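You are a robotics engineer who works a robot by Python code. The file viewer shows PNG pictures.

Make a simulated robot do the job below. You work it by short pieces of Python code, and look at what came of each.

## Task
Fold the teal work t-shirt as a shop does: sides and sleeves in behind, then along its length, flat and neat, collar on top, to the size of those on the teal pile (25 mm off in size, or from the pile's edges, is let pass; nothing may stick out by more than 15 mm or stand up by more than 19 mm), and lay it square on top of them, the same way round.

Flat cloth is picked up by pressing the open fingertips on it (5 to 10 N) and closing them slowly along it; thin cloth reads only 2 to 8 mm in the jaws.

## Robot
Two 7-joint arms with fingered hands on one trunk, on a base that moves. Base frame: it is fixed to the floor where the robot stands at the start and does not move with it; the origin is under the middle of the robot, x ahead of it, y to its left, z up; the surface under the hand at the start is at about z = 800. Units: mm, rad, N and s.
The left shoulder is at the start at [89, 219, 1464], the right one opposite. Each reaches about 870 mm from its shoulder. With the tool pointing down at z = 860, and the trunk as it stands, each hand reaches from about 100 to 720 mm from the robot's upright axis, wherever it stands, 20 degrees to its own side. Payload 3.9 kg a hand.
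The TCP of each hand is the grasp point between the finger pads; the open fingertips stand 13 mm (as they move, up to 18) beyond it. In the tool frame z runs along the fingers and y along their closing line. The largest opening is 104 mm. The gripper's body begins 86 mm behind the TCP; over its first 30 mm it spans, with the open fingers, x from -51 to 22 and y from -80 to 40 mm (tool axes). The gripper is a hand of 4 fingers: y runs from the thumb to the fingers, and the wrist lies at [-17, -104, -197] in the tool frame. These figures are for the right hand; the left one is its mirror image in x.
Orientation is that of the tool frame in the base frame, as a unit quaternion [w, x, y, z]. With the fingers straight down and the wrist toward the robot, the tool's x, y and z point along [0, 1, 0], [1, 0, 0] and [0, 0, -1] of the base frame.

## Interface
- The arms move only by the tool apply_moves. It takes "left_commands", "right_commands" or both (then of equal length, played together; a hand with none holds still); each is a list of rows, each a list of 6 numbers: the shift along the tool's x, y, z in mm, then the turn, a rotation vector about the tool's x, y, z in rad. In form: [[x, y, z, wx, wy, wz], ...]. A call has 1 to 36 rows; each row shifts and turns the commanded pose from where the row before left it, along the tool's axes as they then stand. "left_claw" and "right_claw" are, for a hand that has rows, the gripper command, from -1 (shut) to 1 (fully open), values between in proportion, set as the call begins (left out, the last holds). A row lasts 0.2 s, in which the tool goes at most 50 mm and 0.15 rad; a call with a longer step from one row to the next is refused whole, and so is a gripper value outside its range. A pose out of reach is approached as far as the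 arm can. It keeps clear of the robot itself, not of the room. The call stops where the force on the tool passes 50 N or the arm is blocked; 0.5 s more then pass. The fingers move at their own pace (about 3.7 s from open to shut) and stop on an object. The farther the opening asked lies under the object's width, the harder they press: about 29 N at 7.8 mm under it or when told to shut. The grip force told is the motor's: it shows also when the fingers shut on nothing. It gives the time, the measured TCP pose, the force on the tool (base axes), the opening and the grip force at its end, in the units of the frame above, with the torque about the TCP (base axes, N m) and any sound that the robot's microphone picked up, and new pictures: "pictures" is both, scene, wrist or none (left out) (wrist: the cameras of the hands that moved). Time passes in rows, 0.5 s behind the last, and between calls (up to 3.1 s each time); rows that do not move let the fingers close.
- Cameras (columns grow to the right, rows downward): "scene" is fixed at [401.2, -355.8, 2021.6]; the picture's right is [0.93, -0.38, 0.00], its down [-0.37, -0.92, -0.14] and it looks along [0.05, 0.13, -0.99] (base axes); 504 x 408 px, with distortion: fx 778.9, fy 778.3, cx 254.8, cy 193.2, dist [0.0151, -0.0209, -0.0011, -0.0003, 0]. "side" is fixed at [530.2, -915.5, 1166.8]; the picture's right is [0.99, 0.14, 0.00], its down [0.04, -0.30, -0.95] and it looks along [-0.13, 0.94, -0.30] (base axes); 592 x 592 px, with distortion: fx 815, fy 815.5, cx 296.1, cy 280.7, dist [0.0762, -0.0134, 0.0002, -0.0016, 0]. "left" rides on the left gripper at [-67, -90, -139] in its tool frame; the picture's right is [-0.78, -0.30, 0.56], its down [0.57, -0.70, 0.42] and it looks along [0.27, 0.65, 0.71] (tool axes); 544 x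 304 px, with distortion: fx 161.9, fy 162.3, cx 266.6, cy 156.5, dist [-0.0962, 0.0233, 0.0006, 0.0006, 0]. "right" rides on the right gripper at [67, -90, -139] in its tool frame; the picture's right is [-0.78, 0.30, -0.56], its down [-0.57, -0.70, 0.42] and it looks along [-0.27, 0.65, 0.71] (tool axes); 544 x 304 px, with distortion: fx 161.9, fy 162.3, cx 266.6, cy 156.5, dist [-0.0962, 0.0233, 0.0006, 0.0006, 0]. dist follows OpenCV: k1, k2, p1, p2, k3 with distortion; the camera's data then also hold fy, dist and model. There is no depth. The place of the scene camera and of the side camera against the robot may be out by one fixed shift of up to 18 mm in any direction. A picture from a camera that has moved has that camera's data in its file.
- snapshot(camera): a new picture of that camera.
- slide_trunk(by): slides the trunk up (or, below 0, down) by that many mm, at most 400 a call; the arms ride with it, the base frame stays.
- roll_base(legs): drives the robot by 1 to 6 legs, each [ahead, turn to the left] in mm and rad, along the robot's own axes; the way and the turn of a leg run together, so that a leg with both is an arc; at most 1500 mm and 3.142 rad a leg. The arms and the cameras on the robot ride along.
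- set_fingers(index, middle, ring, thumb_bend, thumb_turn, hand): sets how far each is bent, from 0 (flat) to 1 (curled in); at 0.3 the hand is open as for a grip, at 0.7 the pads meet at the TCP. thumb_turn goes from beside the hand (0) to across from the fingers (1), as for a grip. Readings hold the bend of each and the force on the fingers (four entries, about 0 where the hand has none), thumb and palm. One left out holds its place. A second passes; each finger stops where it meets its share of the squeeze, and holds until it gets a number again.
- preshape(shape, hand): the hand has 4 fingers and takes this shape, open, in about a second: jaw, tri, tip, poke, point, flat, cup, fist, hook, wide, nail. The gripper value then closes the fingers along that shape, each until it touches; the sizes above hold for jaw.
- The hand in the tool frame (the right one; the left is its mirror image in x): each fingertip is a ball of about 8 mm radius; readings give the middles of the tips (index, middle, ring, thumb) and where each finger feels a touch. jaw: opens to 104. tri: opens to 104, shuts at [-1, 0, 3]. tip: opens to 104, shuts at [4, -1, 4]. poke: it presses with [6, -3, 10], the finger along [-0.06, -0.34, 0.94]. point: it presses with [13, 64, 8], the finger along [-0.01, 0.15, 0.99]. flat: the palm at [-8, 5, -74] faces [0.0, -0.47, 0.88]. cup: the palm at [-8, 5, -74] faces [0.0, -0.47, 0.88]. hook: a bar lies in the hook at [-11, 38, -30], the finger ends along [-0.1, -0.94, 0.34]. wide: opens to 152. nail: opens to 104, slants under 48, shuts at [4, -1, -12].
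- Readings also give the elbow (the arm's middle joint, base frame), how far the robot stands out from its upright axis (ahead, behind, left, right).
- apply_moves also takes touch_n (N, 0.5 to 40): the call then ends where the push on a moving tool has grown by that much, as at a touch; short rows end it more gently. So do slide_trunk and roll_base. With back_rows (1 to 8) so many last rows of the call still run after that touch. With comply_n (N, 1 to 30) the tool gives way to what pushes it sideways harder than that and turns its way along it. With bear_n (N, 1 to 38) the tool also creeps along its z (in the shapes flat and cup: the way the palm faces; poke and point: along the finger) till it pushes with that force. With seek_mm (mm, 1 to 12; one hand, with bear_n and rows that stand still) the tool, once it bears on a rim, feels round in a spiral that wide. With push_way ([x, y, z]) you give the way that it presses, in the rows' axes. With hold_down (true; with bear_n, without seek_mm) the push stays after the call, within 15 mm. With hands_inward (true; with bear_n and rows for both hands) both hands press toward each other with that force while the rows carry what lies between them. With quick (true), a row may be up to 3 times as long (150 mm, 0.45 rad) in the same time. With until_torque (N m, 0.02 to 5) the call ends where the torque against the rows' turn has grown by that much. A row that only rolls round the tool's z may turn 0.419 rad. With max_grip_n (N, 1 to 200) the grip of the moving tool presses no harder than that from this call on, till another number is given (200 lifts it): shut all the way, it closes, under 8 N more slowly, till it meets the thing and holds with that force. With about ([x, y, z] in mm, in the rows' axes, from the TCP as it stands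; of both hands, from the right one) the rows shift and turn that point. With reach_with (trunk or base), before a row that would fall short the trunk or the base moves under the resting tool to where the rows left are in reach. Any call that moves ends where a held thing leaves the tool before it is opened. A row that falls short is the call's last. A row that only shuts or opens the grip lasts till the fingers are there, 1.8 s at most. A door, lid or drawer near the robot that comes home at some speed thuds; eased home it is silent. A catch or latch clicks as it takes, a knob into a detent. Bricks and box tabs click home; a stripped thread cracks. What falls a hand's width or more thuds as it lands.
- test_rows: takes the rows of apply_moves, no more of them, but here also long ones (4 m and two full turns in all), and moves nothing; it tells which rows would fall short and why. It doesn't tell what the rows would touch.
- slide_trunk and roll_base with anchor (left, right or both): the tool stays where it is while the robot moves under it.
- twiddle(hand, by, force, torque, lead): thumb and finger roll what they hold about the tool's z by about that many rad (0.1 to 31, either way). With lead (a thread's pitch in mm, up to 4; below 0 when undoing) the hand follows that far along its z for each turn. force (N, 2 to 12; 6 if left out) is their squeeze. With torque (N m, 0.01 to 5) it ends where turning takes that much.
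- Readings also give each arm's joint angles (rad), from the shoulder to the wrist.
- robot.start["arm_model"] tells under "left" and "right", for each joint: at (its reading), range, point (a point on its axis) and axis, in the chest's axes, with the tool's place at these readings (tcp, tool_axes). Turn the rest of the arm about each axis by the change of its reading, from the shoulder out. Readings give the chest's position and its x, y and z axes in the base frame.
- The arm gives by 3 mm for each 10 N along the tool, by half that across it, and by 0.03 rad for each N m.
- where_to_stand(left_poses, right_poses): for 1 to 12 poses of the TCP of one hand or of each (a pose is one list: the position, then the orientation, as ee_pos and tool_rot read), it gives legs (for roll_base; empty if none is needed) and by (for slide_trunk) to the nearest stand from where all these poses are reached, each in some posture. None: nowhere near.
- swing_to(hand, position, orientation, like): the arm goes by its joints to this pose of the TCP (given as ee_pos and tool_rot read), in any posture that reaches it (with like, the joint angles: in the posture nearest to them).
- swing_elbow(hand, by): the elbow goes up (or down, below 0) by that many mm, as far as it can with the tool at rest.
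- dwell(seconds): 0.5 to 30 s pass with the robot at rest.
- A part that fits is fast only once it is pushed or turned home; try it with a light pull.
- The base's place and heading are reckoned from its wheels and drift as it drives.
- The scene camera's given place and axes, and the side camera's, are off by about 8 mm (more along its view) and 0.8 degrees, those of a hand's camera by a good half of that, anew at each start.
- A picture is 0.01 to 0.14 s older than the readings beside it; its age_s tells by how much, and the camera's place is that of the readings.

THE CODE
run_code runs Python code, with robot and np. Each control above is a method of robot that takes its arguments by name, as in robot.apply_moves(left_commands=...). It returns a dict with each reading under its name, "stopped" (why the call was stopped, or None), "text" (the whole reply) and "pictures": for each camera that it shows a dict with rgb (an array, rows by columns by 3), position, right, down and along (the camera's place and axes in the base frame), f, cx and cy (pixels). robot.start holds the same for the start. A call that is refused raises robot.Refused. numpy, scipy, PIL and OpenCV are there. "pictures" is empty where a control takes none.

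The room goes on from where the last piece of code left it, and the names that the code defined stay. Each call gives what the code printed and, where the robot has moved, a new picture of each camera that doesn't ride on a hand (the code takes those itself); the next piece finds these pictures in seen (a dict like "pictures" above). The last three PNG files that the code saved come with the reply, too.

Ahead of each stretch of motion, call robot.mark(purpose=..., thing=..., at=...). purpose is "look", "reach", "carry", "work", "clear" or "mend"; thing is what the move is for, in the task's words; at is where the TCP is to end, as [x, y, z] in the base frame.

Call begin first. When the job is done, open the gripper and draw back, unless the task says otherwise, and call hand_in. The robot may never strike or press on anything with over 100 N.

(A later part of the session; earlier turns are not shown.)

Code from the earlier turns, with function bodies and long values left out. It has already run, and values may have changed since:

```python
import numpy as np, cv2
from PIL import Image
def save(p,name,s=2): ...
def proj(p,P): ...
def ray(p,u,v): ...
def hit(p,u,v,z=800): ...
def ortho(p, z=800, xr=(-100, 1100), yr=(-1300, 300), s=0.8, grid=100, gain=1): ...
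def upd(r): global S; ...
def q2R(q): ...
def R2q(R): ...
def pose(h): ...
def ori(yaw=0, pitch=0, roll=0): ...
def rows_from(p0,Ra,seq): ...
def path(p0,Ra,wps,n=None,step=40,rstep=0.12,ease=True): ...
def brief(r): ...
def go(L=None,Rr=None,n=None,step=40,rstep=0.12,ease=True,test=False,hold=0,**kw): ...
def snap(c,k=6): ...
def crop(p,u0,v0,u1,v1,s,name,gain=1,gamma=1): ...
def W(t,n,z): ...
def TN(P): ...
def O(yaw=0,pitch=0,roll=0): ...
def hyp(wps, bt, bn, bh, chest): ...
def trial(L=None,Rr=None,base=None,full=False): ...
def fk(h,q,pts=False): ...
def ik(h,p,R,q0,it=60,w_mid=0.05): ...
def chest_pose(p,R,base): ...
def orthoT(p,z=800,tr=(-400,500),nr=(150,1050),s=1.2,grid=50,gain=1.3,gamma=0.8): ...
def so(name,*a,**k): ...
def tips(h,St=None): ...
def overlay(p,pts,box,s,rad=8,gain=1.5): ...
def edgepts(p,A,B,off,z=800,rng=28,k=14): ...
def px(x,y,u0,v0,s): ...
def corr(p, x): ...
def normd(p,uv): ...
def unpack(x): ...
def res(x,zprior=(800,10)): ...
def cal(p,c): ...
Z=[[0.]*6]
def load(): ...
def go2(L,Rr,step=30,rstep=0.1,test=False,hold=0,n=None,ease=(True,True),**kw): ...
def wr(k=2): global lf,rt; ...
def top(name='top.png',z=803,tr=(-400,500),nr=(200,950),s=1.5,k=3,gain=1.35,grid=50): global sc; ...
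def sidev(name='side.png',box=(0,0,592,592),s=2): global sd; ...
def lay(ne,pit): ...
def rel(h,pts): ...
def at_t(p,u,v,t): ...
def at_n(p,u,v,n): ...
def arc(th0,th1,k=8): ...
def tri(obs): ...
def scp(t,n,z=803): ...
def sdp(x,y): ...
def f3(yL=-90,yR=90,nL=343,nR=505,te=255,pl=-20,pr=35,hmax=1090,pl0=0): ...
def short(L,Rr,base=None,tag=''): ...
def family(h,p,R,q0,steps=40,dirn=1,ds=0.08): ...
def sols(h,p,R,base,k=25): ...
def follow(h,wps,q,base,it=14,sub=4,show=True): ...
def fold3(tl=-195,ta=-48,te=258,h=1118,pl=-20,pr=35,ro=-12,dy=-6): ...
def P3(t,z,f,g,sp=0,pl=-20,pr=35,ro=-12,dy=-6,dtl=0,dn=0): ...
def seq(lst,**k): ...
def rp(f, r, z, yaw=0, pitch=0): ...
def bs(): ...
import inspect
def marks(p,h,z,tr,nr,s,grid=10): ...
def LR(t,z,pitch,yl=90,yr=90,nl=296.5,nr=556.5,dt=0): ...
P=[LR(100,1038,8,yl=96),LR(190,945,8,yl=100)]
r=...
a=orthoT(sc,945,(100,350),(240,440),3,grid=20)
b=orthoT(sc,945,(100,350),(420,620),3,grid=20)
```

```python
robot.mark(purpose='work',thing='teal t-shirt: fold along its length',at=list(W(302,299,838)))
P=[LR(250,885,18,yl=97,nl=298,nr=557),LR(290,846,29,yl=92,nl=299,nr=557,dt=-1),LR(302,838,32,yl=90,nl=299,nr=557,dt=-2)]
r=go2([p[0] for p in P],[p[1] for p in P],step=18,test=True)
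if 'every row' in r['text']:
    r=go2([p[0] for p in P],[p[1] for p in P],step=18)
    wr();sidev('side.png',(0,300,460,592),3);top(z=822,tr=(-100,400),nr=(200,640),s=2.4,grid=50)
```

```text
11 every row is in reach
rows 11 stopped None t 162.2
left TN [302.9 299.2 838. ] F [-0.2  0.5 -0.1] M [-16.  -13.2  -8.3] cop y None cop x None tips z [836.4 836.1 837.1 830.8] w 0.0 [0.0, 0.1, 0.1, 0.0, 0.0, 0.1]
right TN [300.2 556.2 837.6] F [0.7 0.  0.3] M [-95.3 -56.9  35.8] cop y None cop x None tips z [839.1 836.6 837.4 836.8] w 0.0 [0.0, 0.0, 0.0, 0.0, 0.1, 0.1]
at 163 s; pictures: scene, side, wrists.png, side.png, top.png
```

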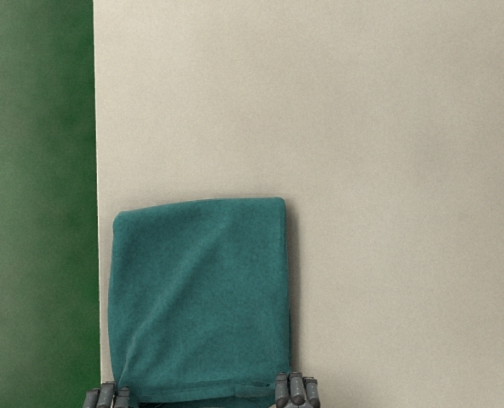

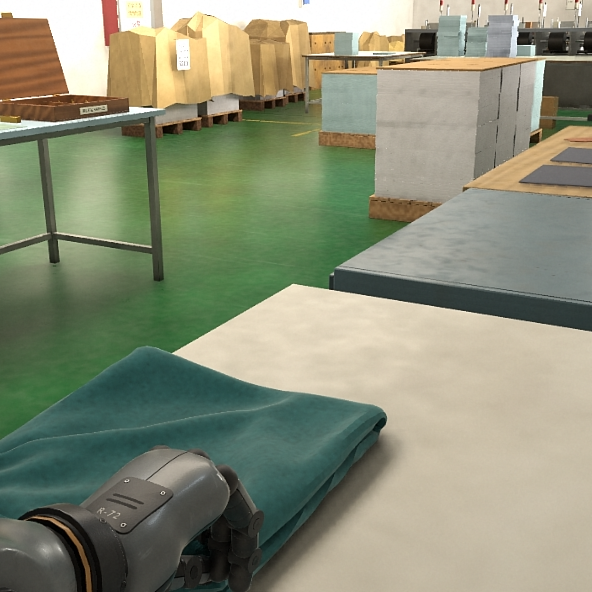

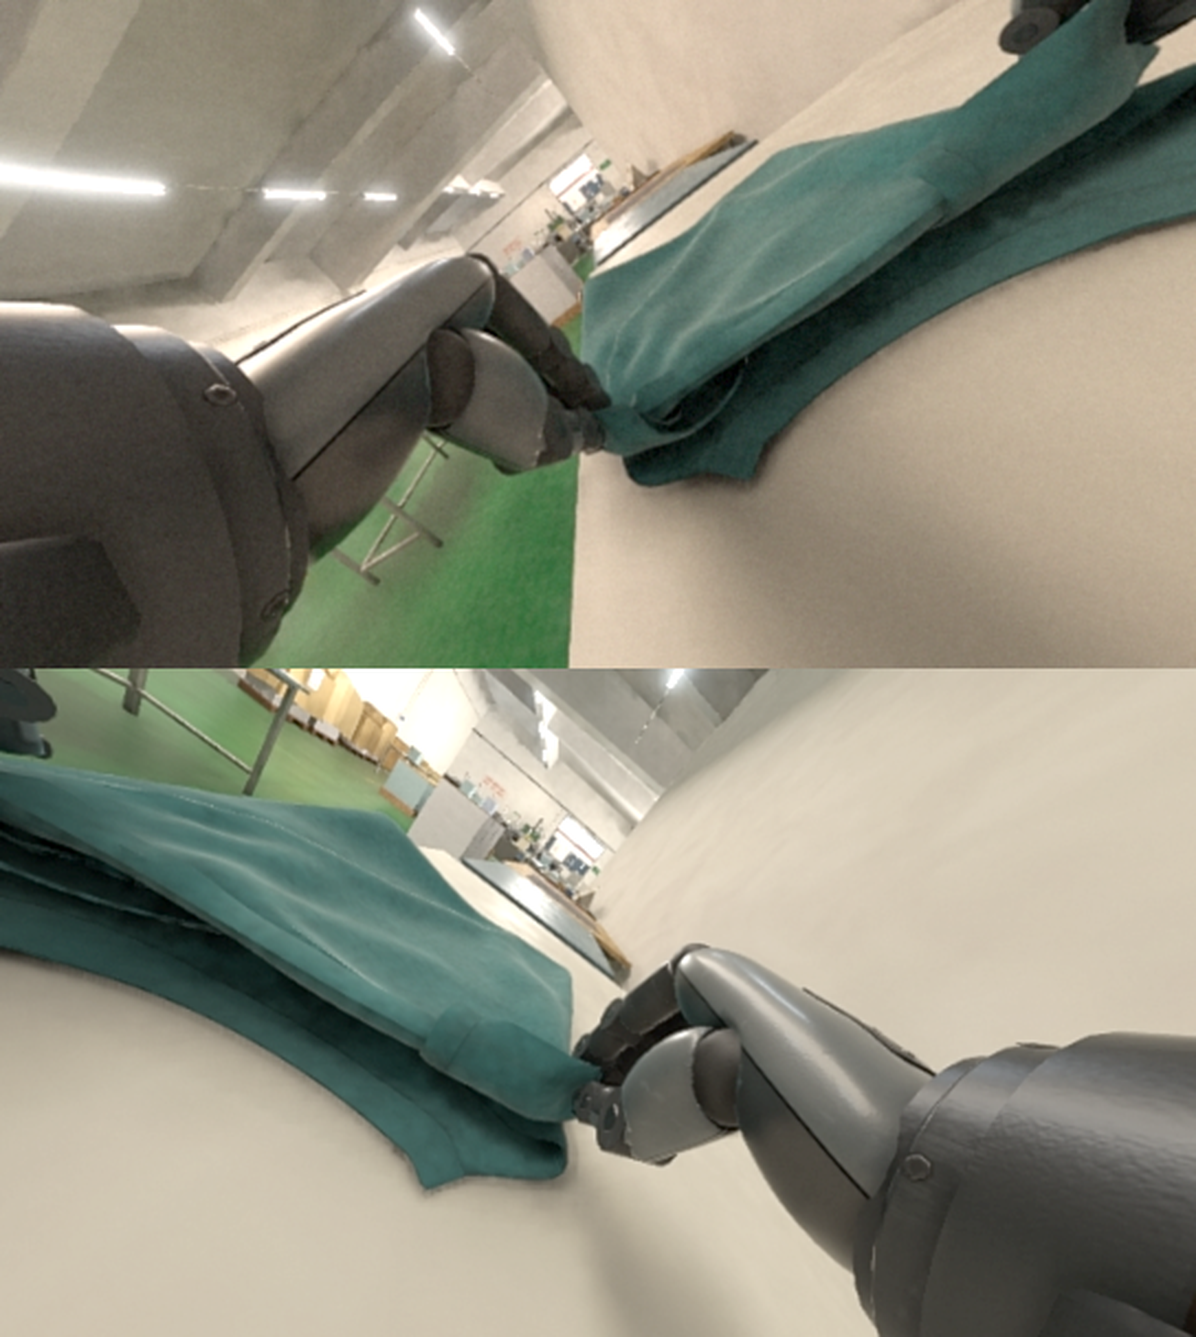

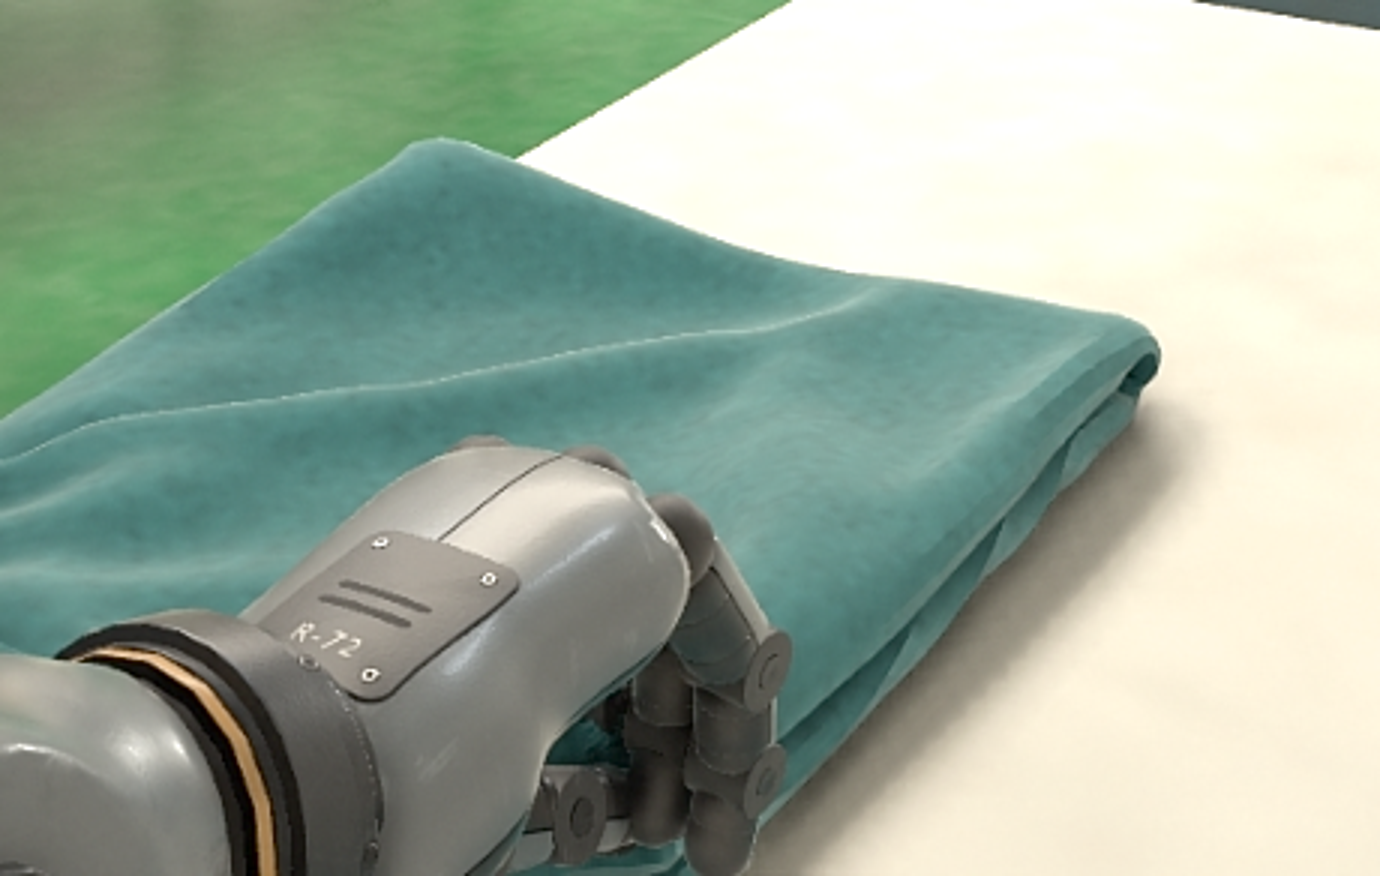

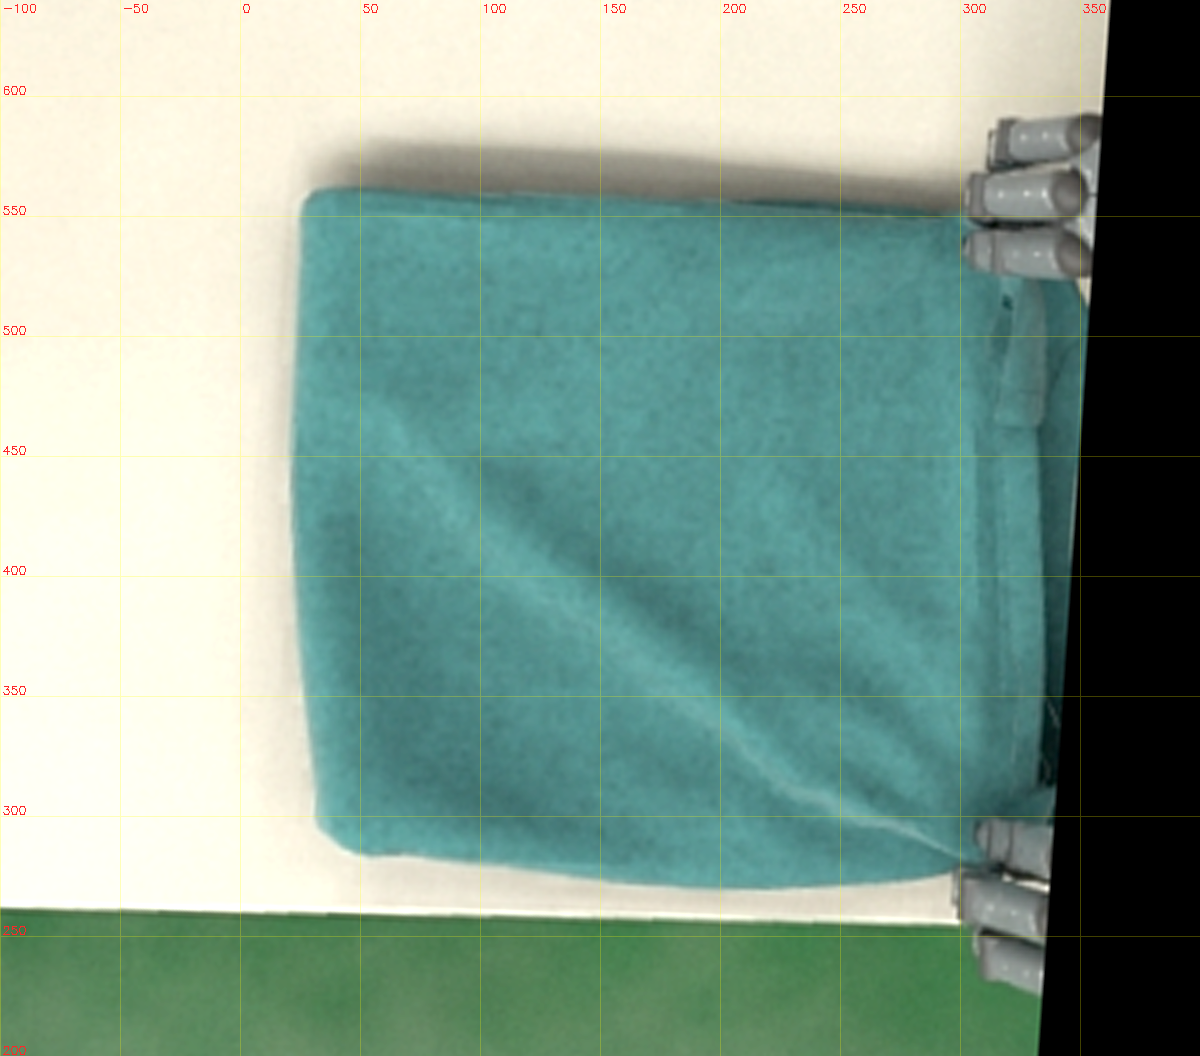

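```python
a=orthoT(lf,804,(250,450),(250,460),3.4,grid=20,gain=1.8);b=orthoT(rt,804,(250,450),(400,610),3.4,grid=20,gain=1.5)
Image.fromarray(np.hstack([a,b])).save('o.png')
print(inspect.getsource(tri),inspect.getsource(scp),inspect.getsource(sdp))
print(TN(sd['position']))
```

```text
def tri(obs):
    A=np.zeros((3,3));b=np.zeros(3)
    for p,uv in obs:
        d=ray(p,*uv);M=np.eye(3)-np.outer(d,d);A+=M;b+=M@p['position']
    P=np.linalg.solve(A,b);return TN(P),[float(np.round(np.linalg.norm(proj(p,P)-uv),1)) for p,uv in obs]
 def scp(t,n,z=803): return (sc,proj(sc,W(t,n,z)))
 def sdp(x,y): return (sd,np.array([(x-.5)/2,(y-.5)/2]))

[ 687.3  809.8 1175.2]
at 163 s; pictures: o.png
```

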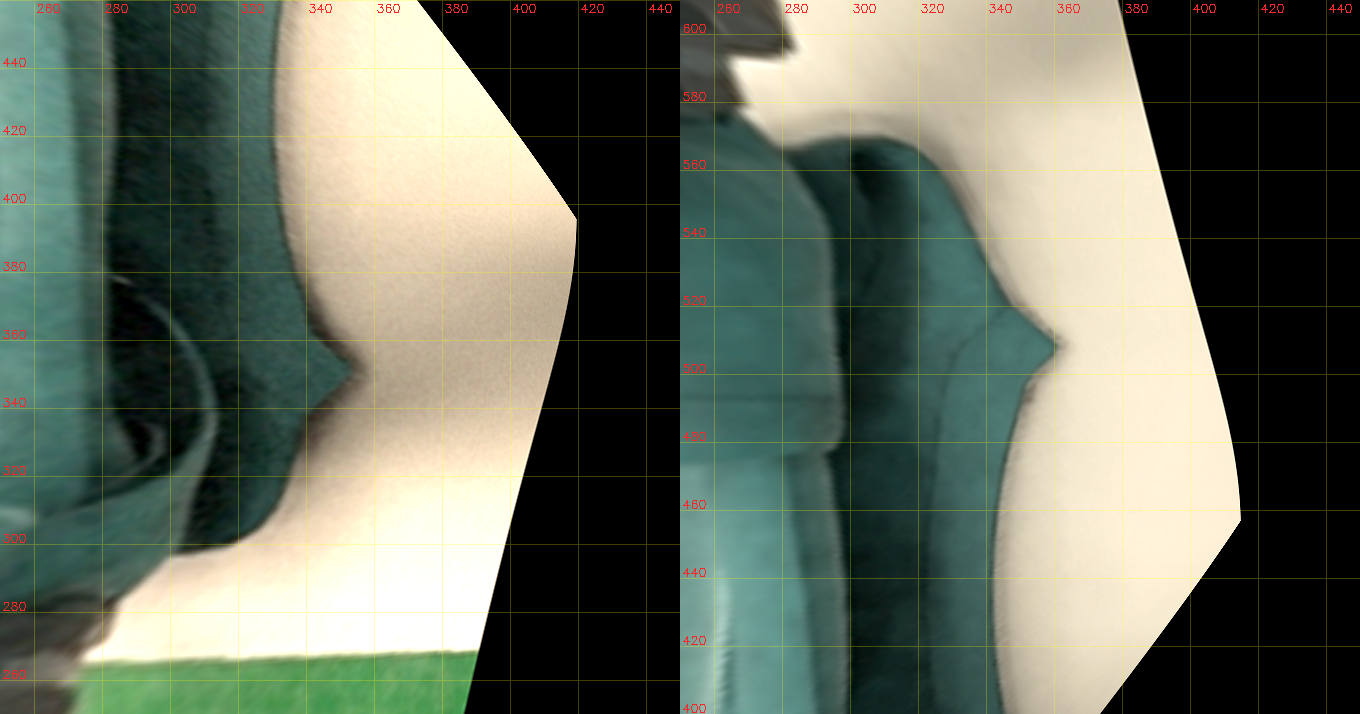

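```python
robot.mark(purpose='clear',thing='hem of the teal t-shirt',at=list(W(290,280,915)))
L=[(W(312,284,840),O(90,31)),(W(312,276,862),O(90,26)),(W(285,284,925),O(90,12))]
Rr=[(W(314,572,840),O(90,31)),(W(316,580,862),O(90,26)),(W(285,572,925),O(90,12))]
r=go2(L,Rr,step=18,test=True)
if 'every row' in r['text']:
    r=upd(robot.apply_moves(left_commands=Z*4,right_commands=Z*4,left_claw=-0.45,right_claw=-0.45));load()
    r=go2(L,Rr,step=18)
    wr();sidev('side.png',(0,300,460,592),3);top(z=822,tr=(-100,400),nr=(200,640),s=2.4,grid=50)
```

```text
9 every row is in reach
left TN [302.8 299.6 838. ] F [0.3 0.4 0.2] M [ 37.7 -32.5  26.9] cop y None cop x None tips z [847.1 846.7 850.  823.2] w 30.5 [0.1, 0.0, 0.0, 0.0, 0.0, 0.0]
right TN [299.9 556.4 837.6] F [ 0.7 -0.1  0.1] M [-79.7 -87.   51.8] cop y None cop x None tips z [846.1 846.4 848.9 823.3] w 29.5 [0.0, 0.1, 0.0, 0.1, 0.0, 0.0]
rows 9 stopped None t 166.5
left TN [284.2 284.2 925.3] F [ 0.3 -0.  -0. ] M [-13.4 -43.2  21.3] cop y None cop x None tips z [926.4 926.3 930.4 917.4] w 30.5 [0.0, 0.0, 0.0, 0.0, 0.0, 0.1]
right TN [284.8 571.9 924.6] F [ 0.6  0.3 -0.2] M [ 26.9 -84.1  43.8] cop y None cop x None tips z [925.5 925.3 928.3 917.5] w 29.5 [0.1, 0.1, 0.1, 0.0, 0.1, 0.0]
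at 167 s; pictures: scene, side, wrists.png, side.png, top.png
```

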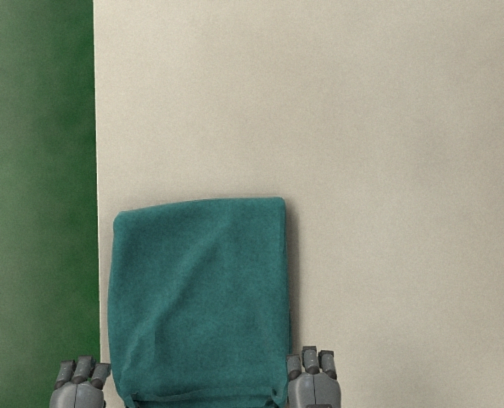

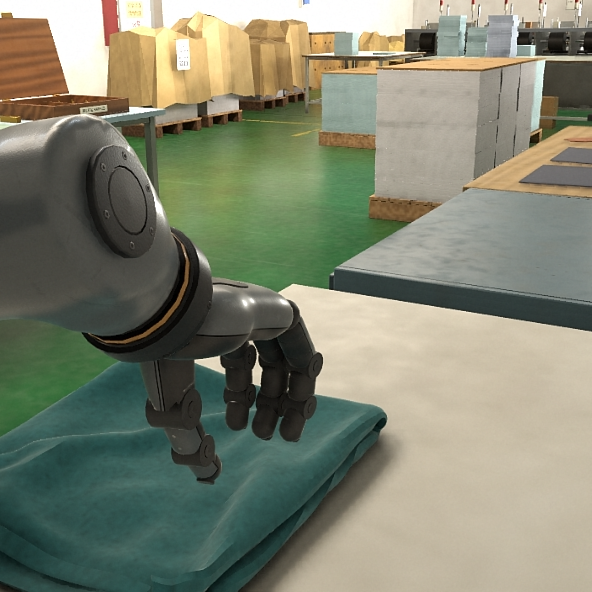

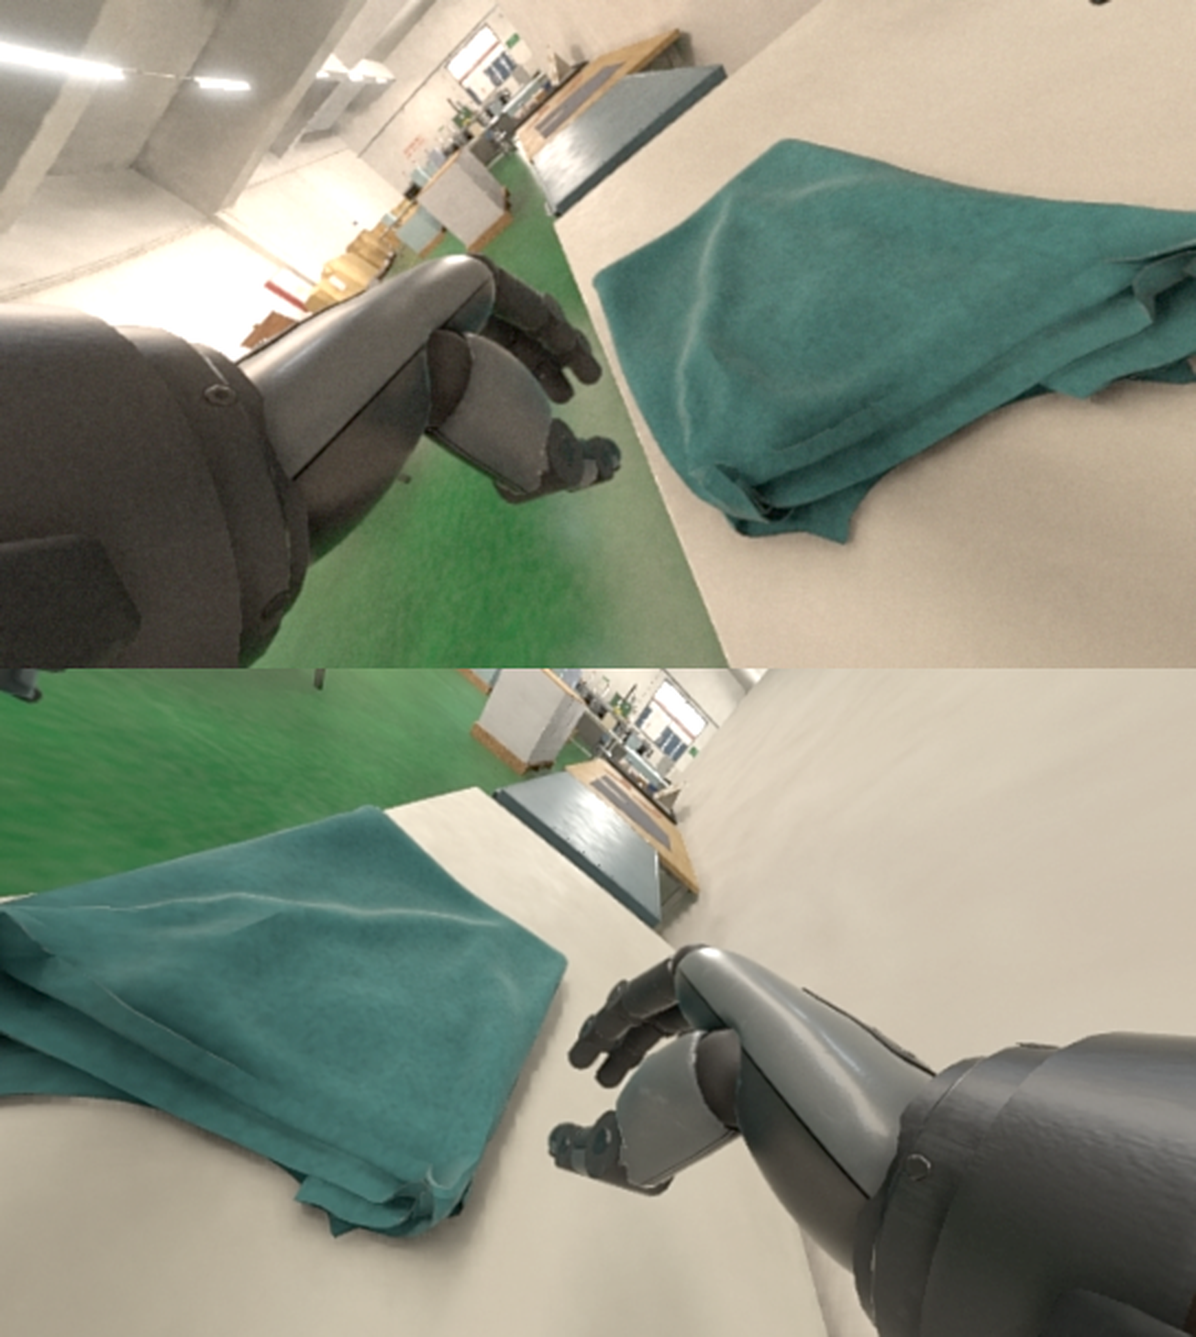

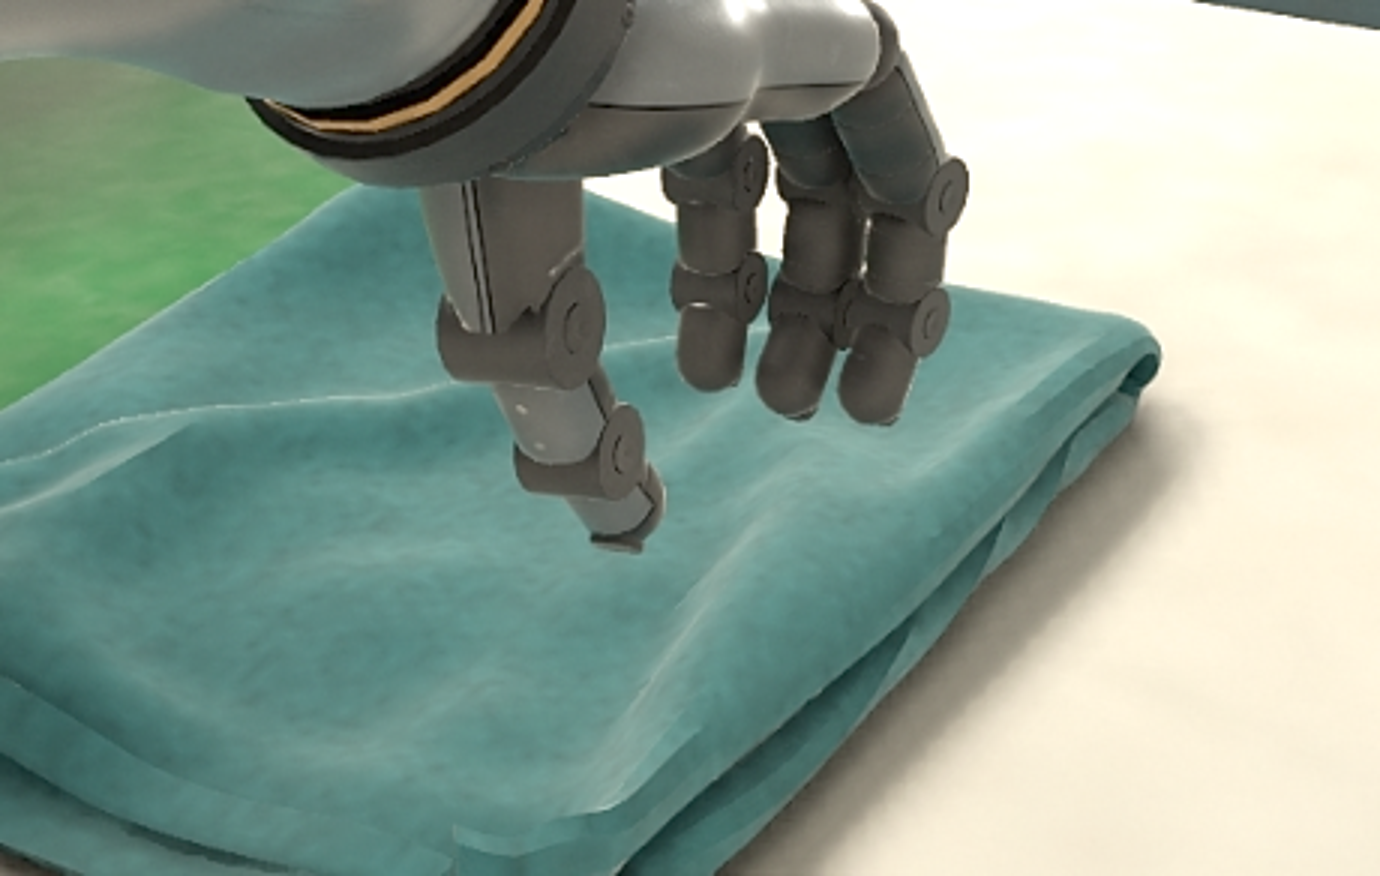

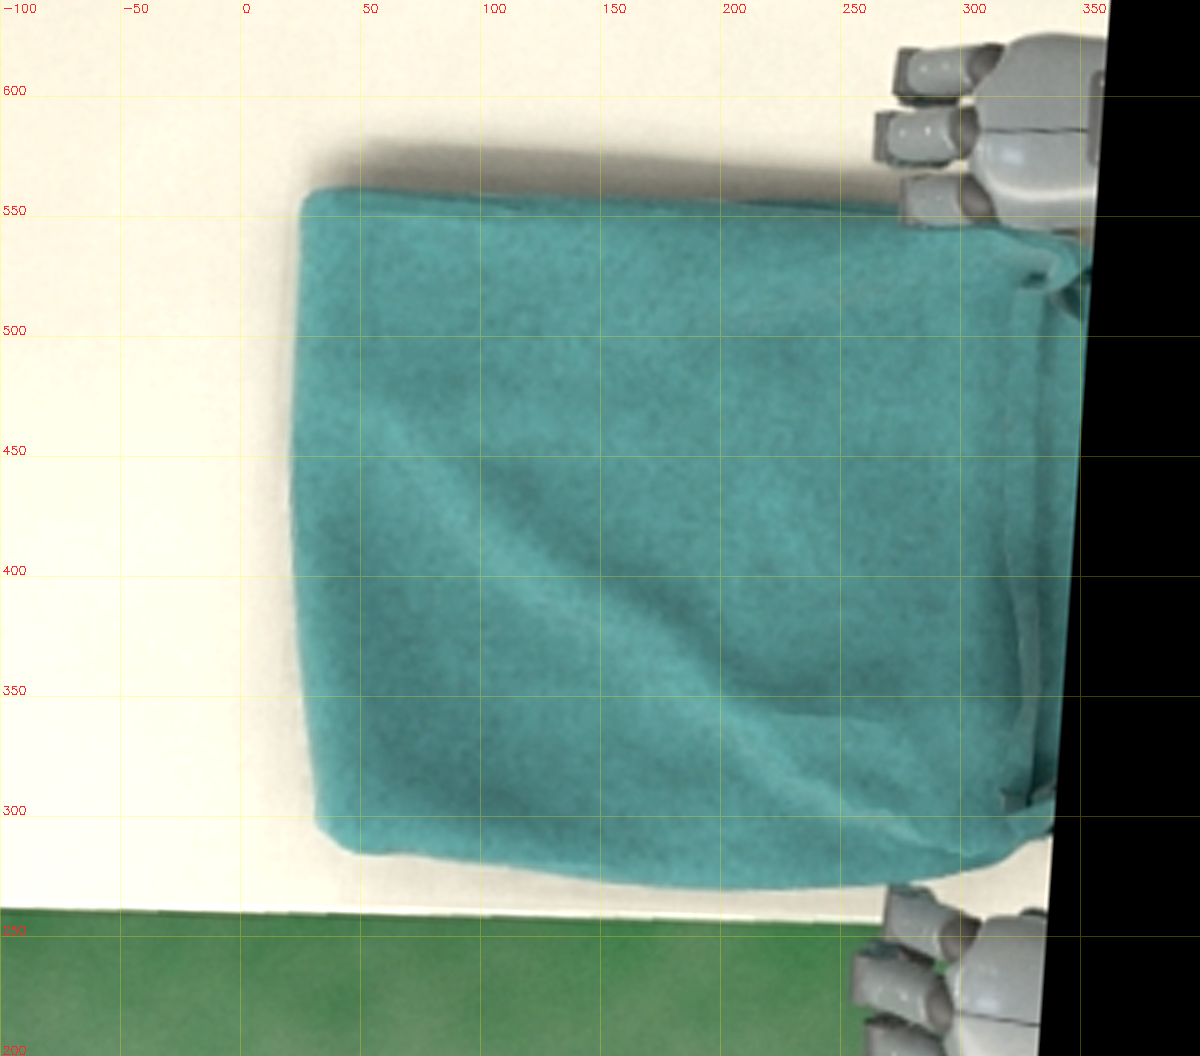

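```python
a=orthoT(lf,816,(200,400),(250,600),3,grid=20,gain=1.6);b=orthoT(rt,816,(200,400),(250,600),3,grid=20,gain=1.4)
Image.fromarray(np.hstack([a,b])).save('o.png')
def sdq(x,y,box=(0,300),s=3): return (sd,np.array([box[0]+(x+.5)/s-.5,box[1]+(y+.5)/s-.5]))
print('near corner',tri([scp(42,295,822),sdq(440,140)]))
print('far corner',tri([scp(33,555,822),sdq(1145,330)]))
for n in (330,380,430,480): 
    print(n, at_n(sd,*sdq(700,232)[1],n) if False else '')
for x,y in[(500,153),(600,192),(700,232),(800,263),(900,280),(1000,297),(1100,313)]:
    print(x,y,at_t(sd,*sdq(x,y)[1],38))
```

```text
near corner (array([ 46.3, 297. , 844.6]), [1.4, 2.1])
far corner (array([ 32.6, 555.9, 821.6]), [0.6, 1.0])
330 
380 
430 
480 
500 153 [ 38.  313.8 839.4]
600 192 [ 38.  355.7 832.4]
700 232 [ 38.  396.2 825.4]
800 263 [ 38.  435.3 821.9]
900 280 [ 38.  473.  823.6]
1000 297 [ 38.  509.2 825.3]
1100 313 [ 38.  543.9 827.3]
at 167 s; pictures: o.png
```

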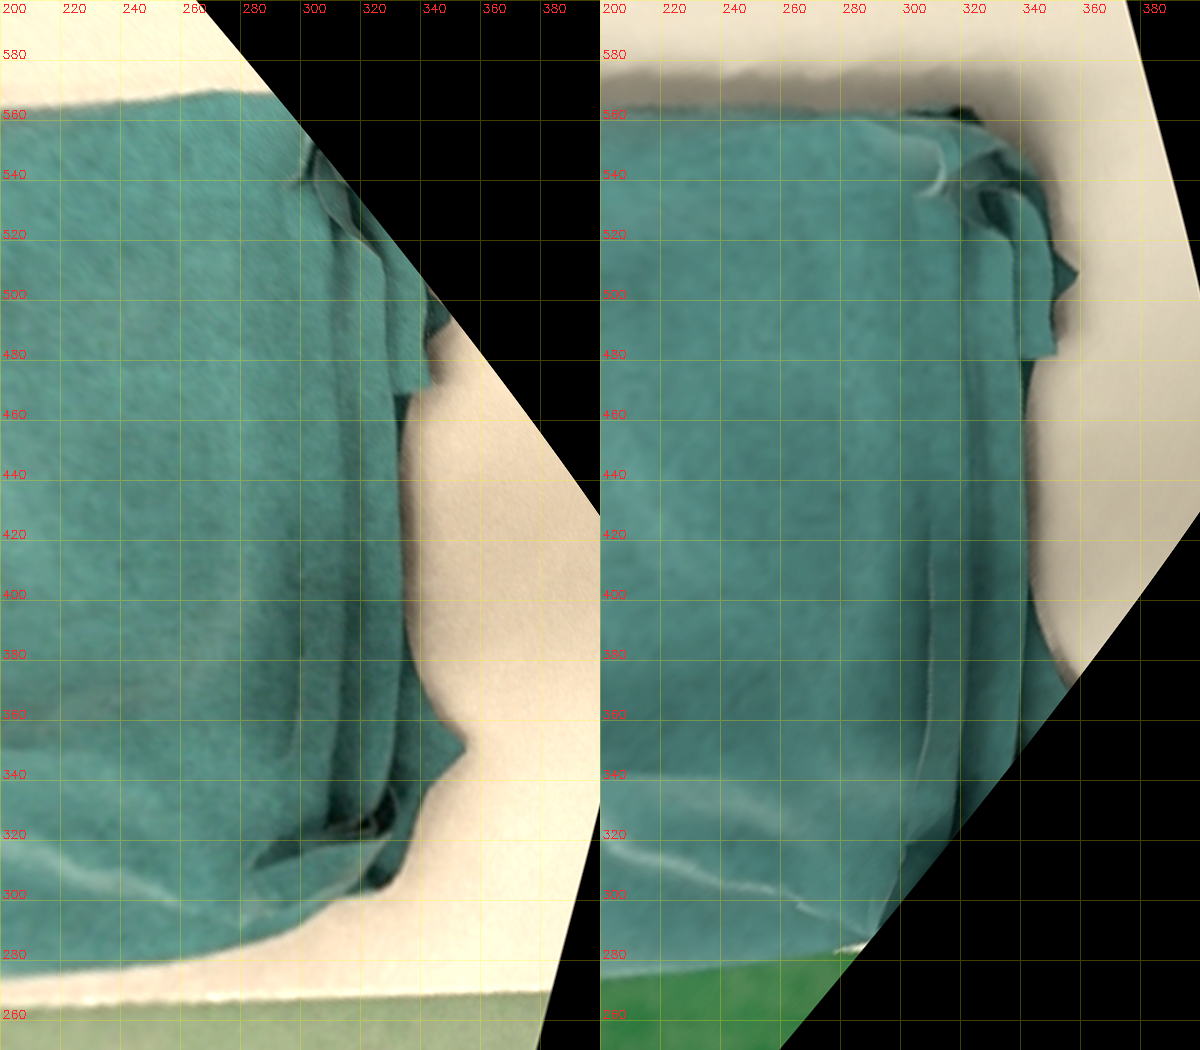

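```python
wr(4)
crop(lf,290,90,544,260,5,'a.png',1.5,0.8);crop(rt,0,80,240,270,5,'b.png',1.3,0.8)
sidev('side.png',(0,480,280,592),5)
```

```text
at 167 s; pictures: a.png, b.png, side.png
```

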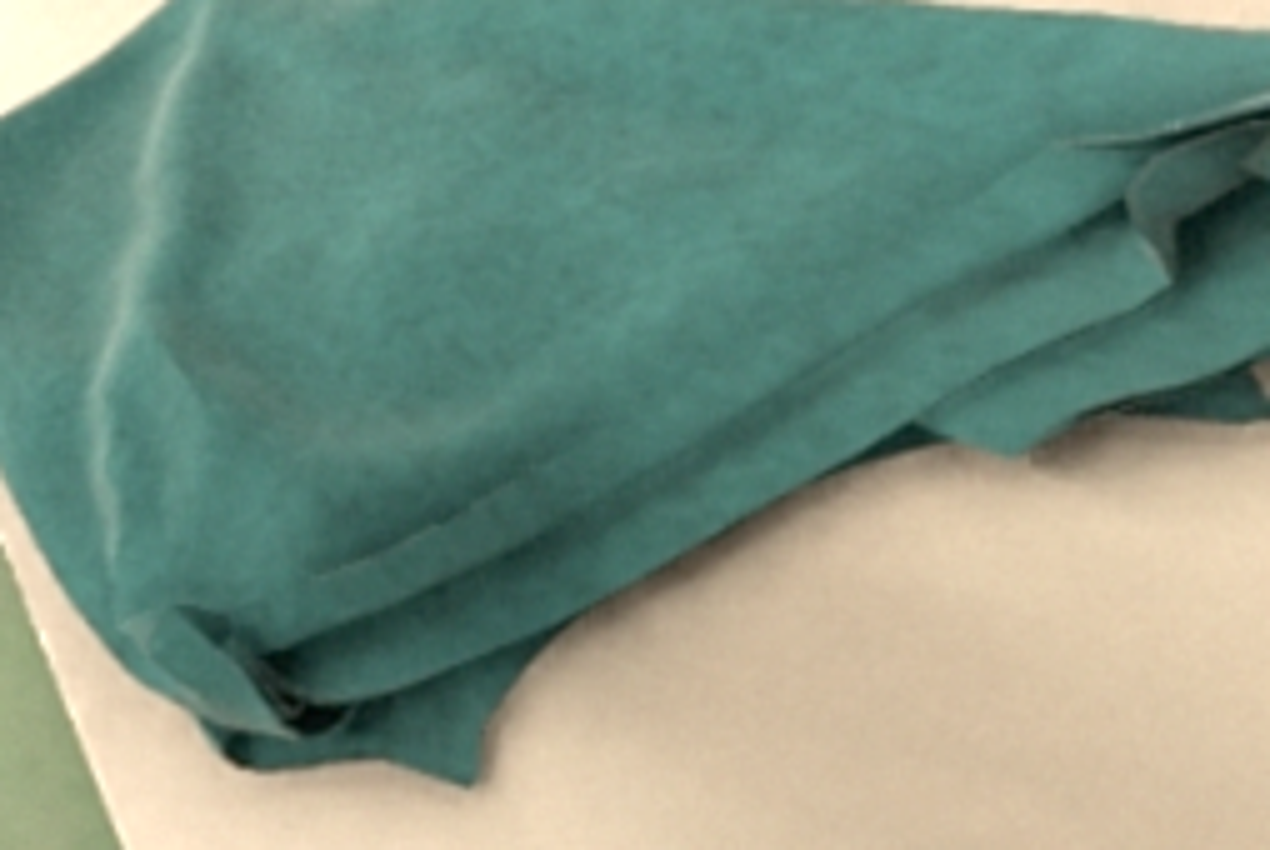

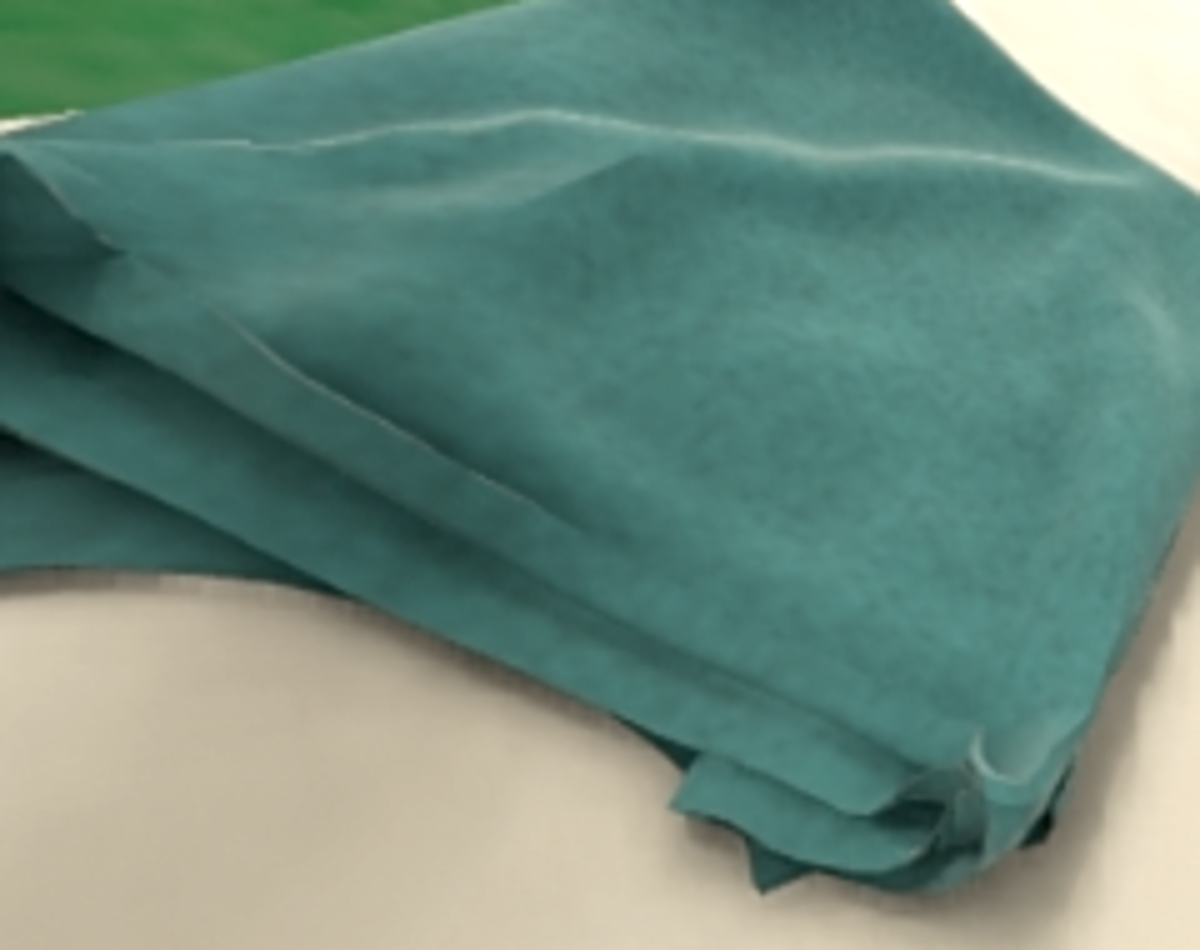

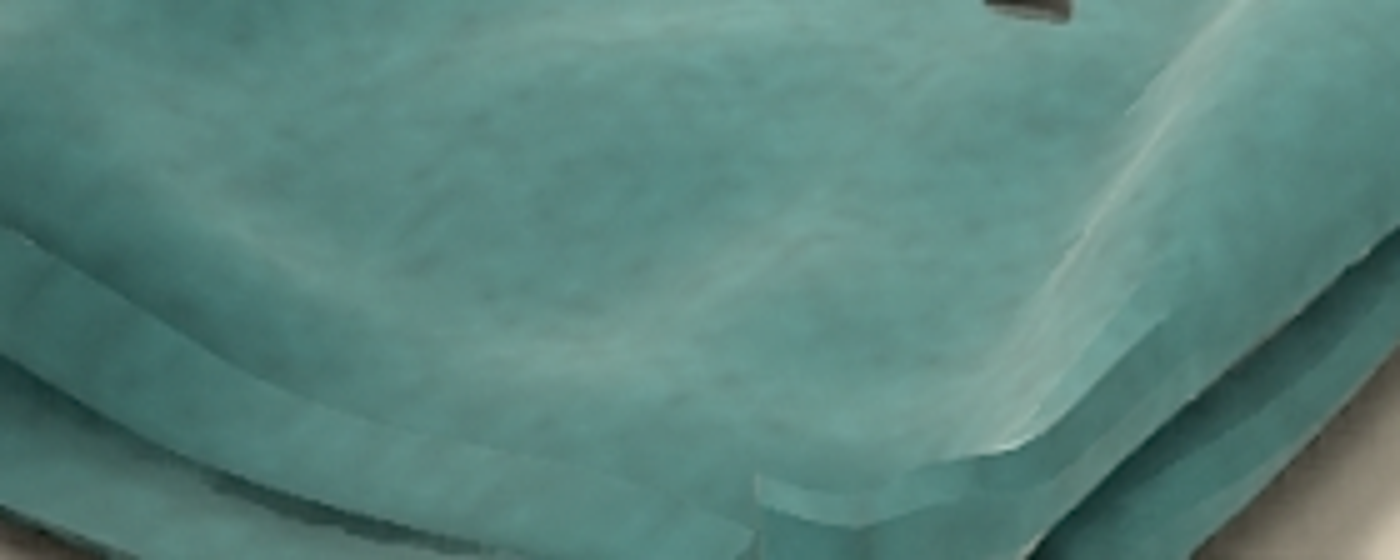

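```python
robot.mark(purpose='reach',thing='fold end of the folded teal t-shirt',at=list(W(30,319,885)))
base=(563,88,90,1221)
short([(W(30,319,885),O(90,0)),(W(25,319,815),O(90,-3))],[(W(22,552,885),O(90,0)),(W(18,552,812),O(90,-3))],base)
r=upd(robot.roll_base(legs=[[140,0]]));print(r['stopped']);load();bs()
L=[(W(42,319,888),O(90,0))];Rr=[(W(34,552,885),O(90,0))]
r=go2(L,Rr,step=25,test=True)
if 'every row' in r['text']:
    r=go2(L,Rr,step=25,left_claw=-0.3,right_claw=-0.3)
    wr();top(z=822,tr=(-100,400),nr=(200,640),s=2,grid=50)
    a=orthoT(lf,825,(-40,140),(250,430),3.6,grid=20,gain=1.6);b=orthoT(rt,818,(-40,140),(440,620),3.6,grid=20,gain=1.4)
    Image.fromarray(np.hstack([a,b])).save('o.png')
```

```text
(563, 88, 90, 1221) every row is in reach
None
left TN [148.7 284.4 926.4] F [ 0.4 -0.3 -0.5] M [-13.4 -43.1  21.4] cop y None cop x None tips z [927.5 927.4 931.5 918.5] w 30.5 [0.0, 0.0, 0.0, 0.1, 0.0, 0.0]
right TN [149.3 572.1 925.6] F [ 0.6 -0.3 -0.4] M [-30.5 -97.4  50.8] cop y None cop x None tips z [926.5 926.3 929.4 918.5] w 29.5 [0.0, 0.1, 0.0, 0.1, 0.0, 0.0]
base t,n [565.2  83.7] heading 90.0 chest 1221.1
7 every row is in reach
rows 7 stopped None t 169.8
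left TN [ 39.7 318.6 886.3] F [ 0.4 -0.   0.2] M [-10.4 -59.8  30.2] cop y None cop x None tips z [882.  882.7 886.2 883.7] w 36.2 [0.0, 0.0, 0.1, 0.0, 0.1, 0.0]
right TN [ 31.2 551.3 883.1] F [0.5 0.3 0.1] M [ 30.4 -63.8  20.2] cop y None cop x None tips z [878.9 878.8 882.  880.5] w 36.8 [0.1, 0.0, 0.1, 0.0, 0.0, 0.0]
at 170 s; pictures: scene, side, wrists.png, top.png, o.png
```

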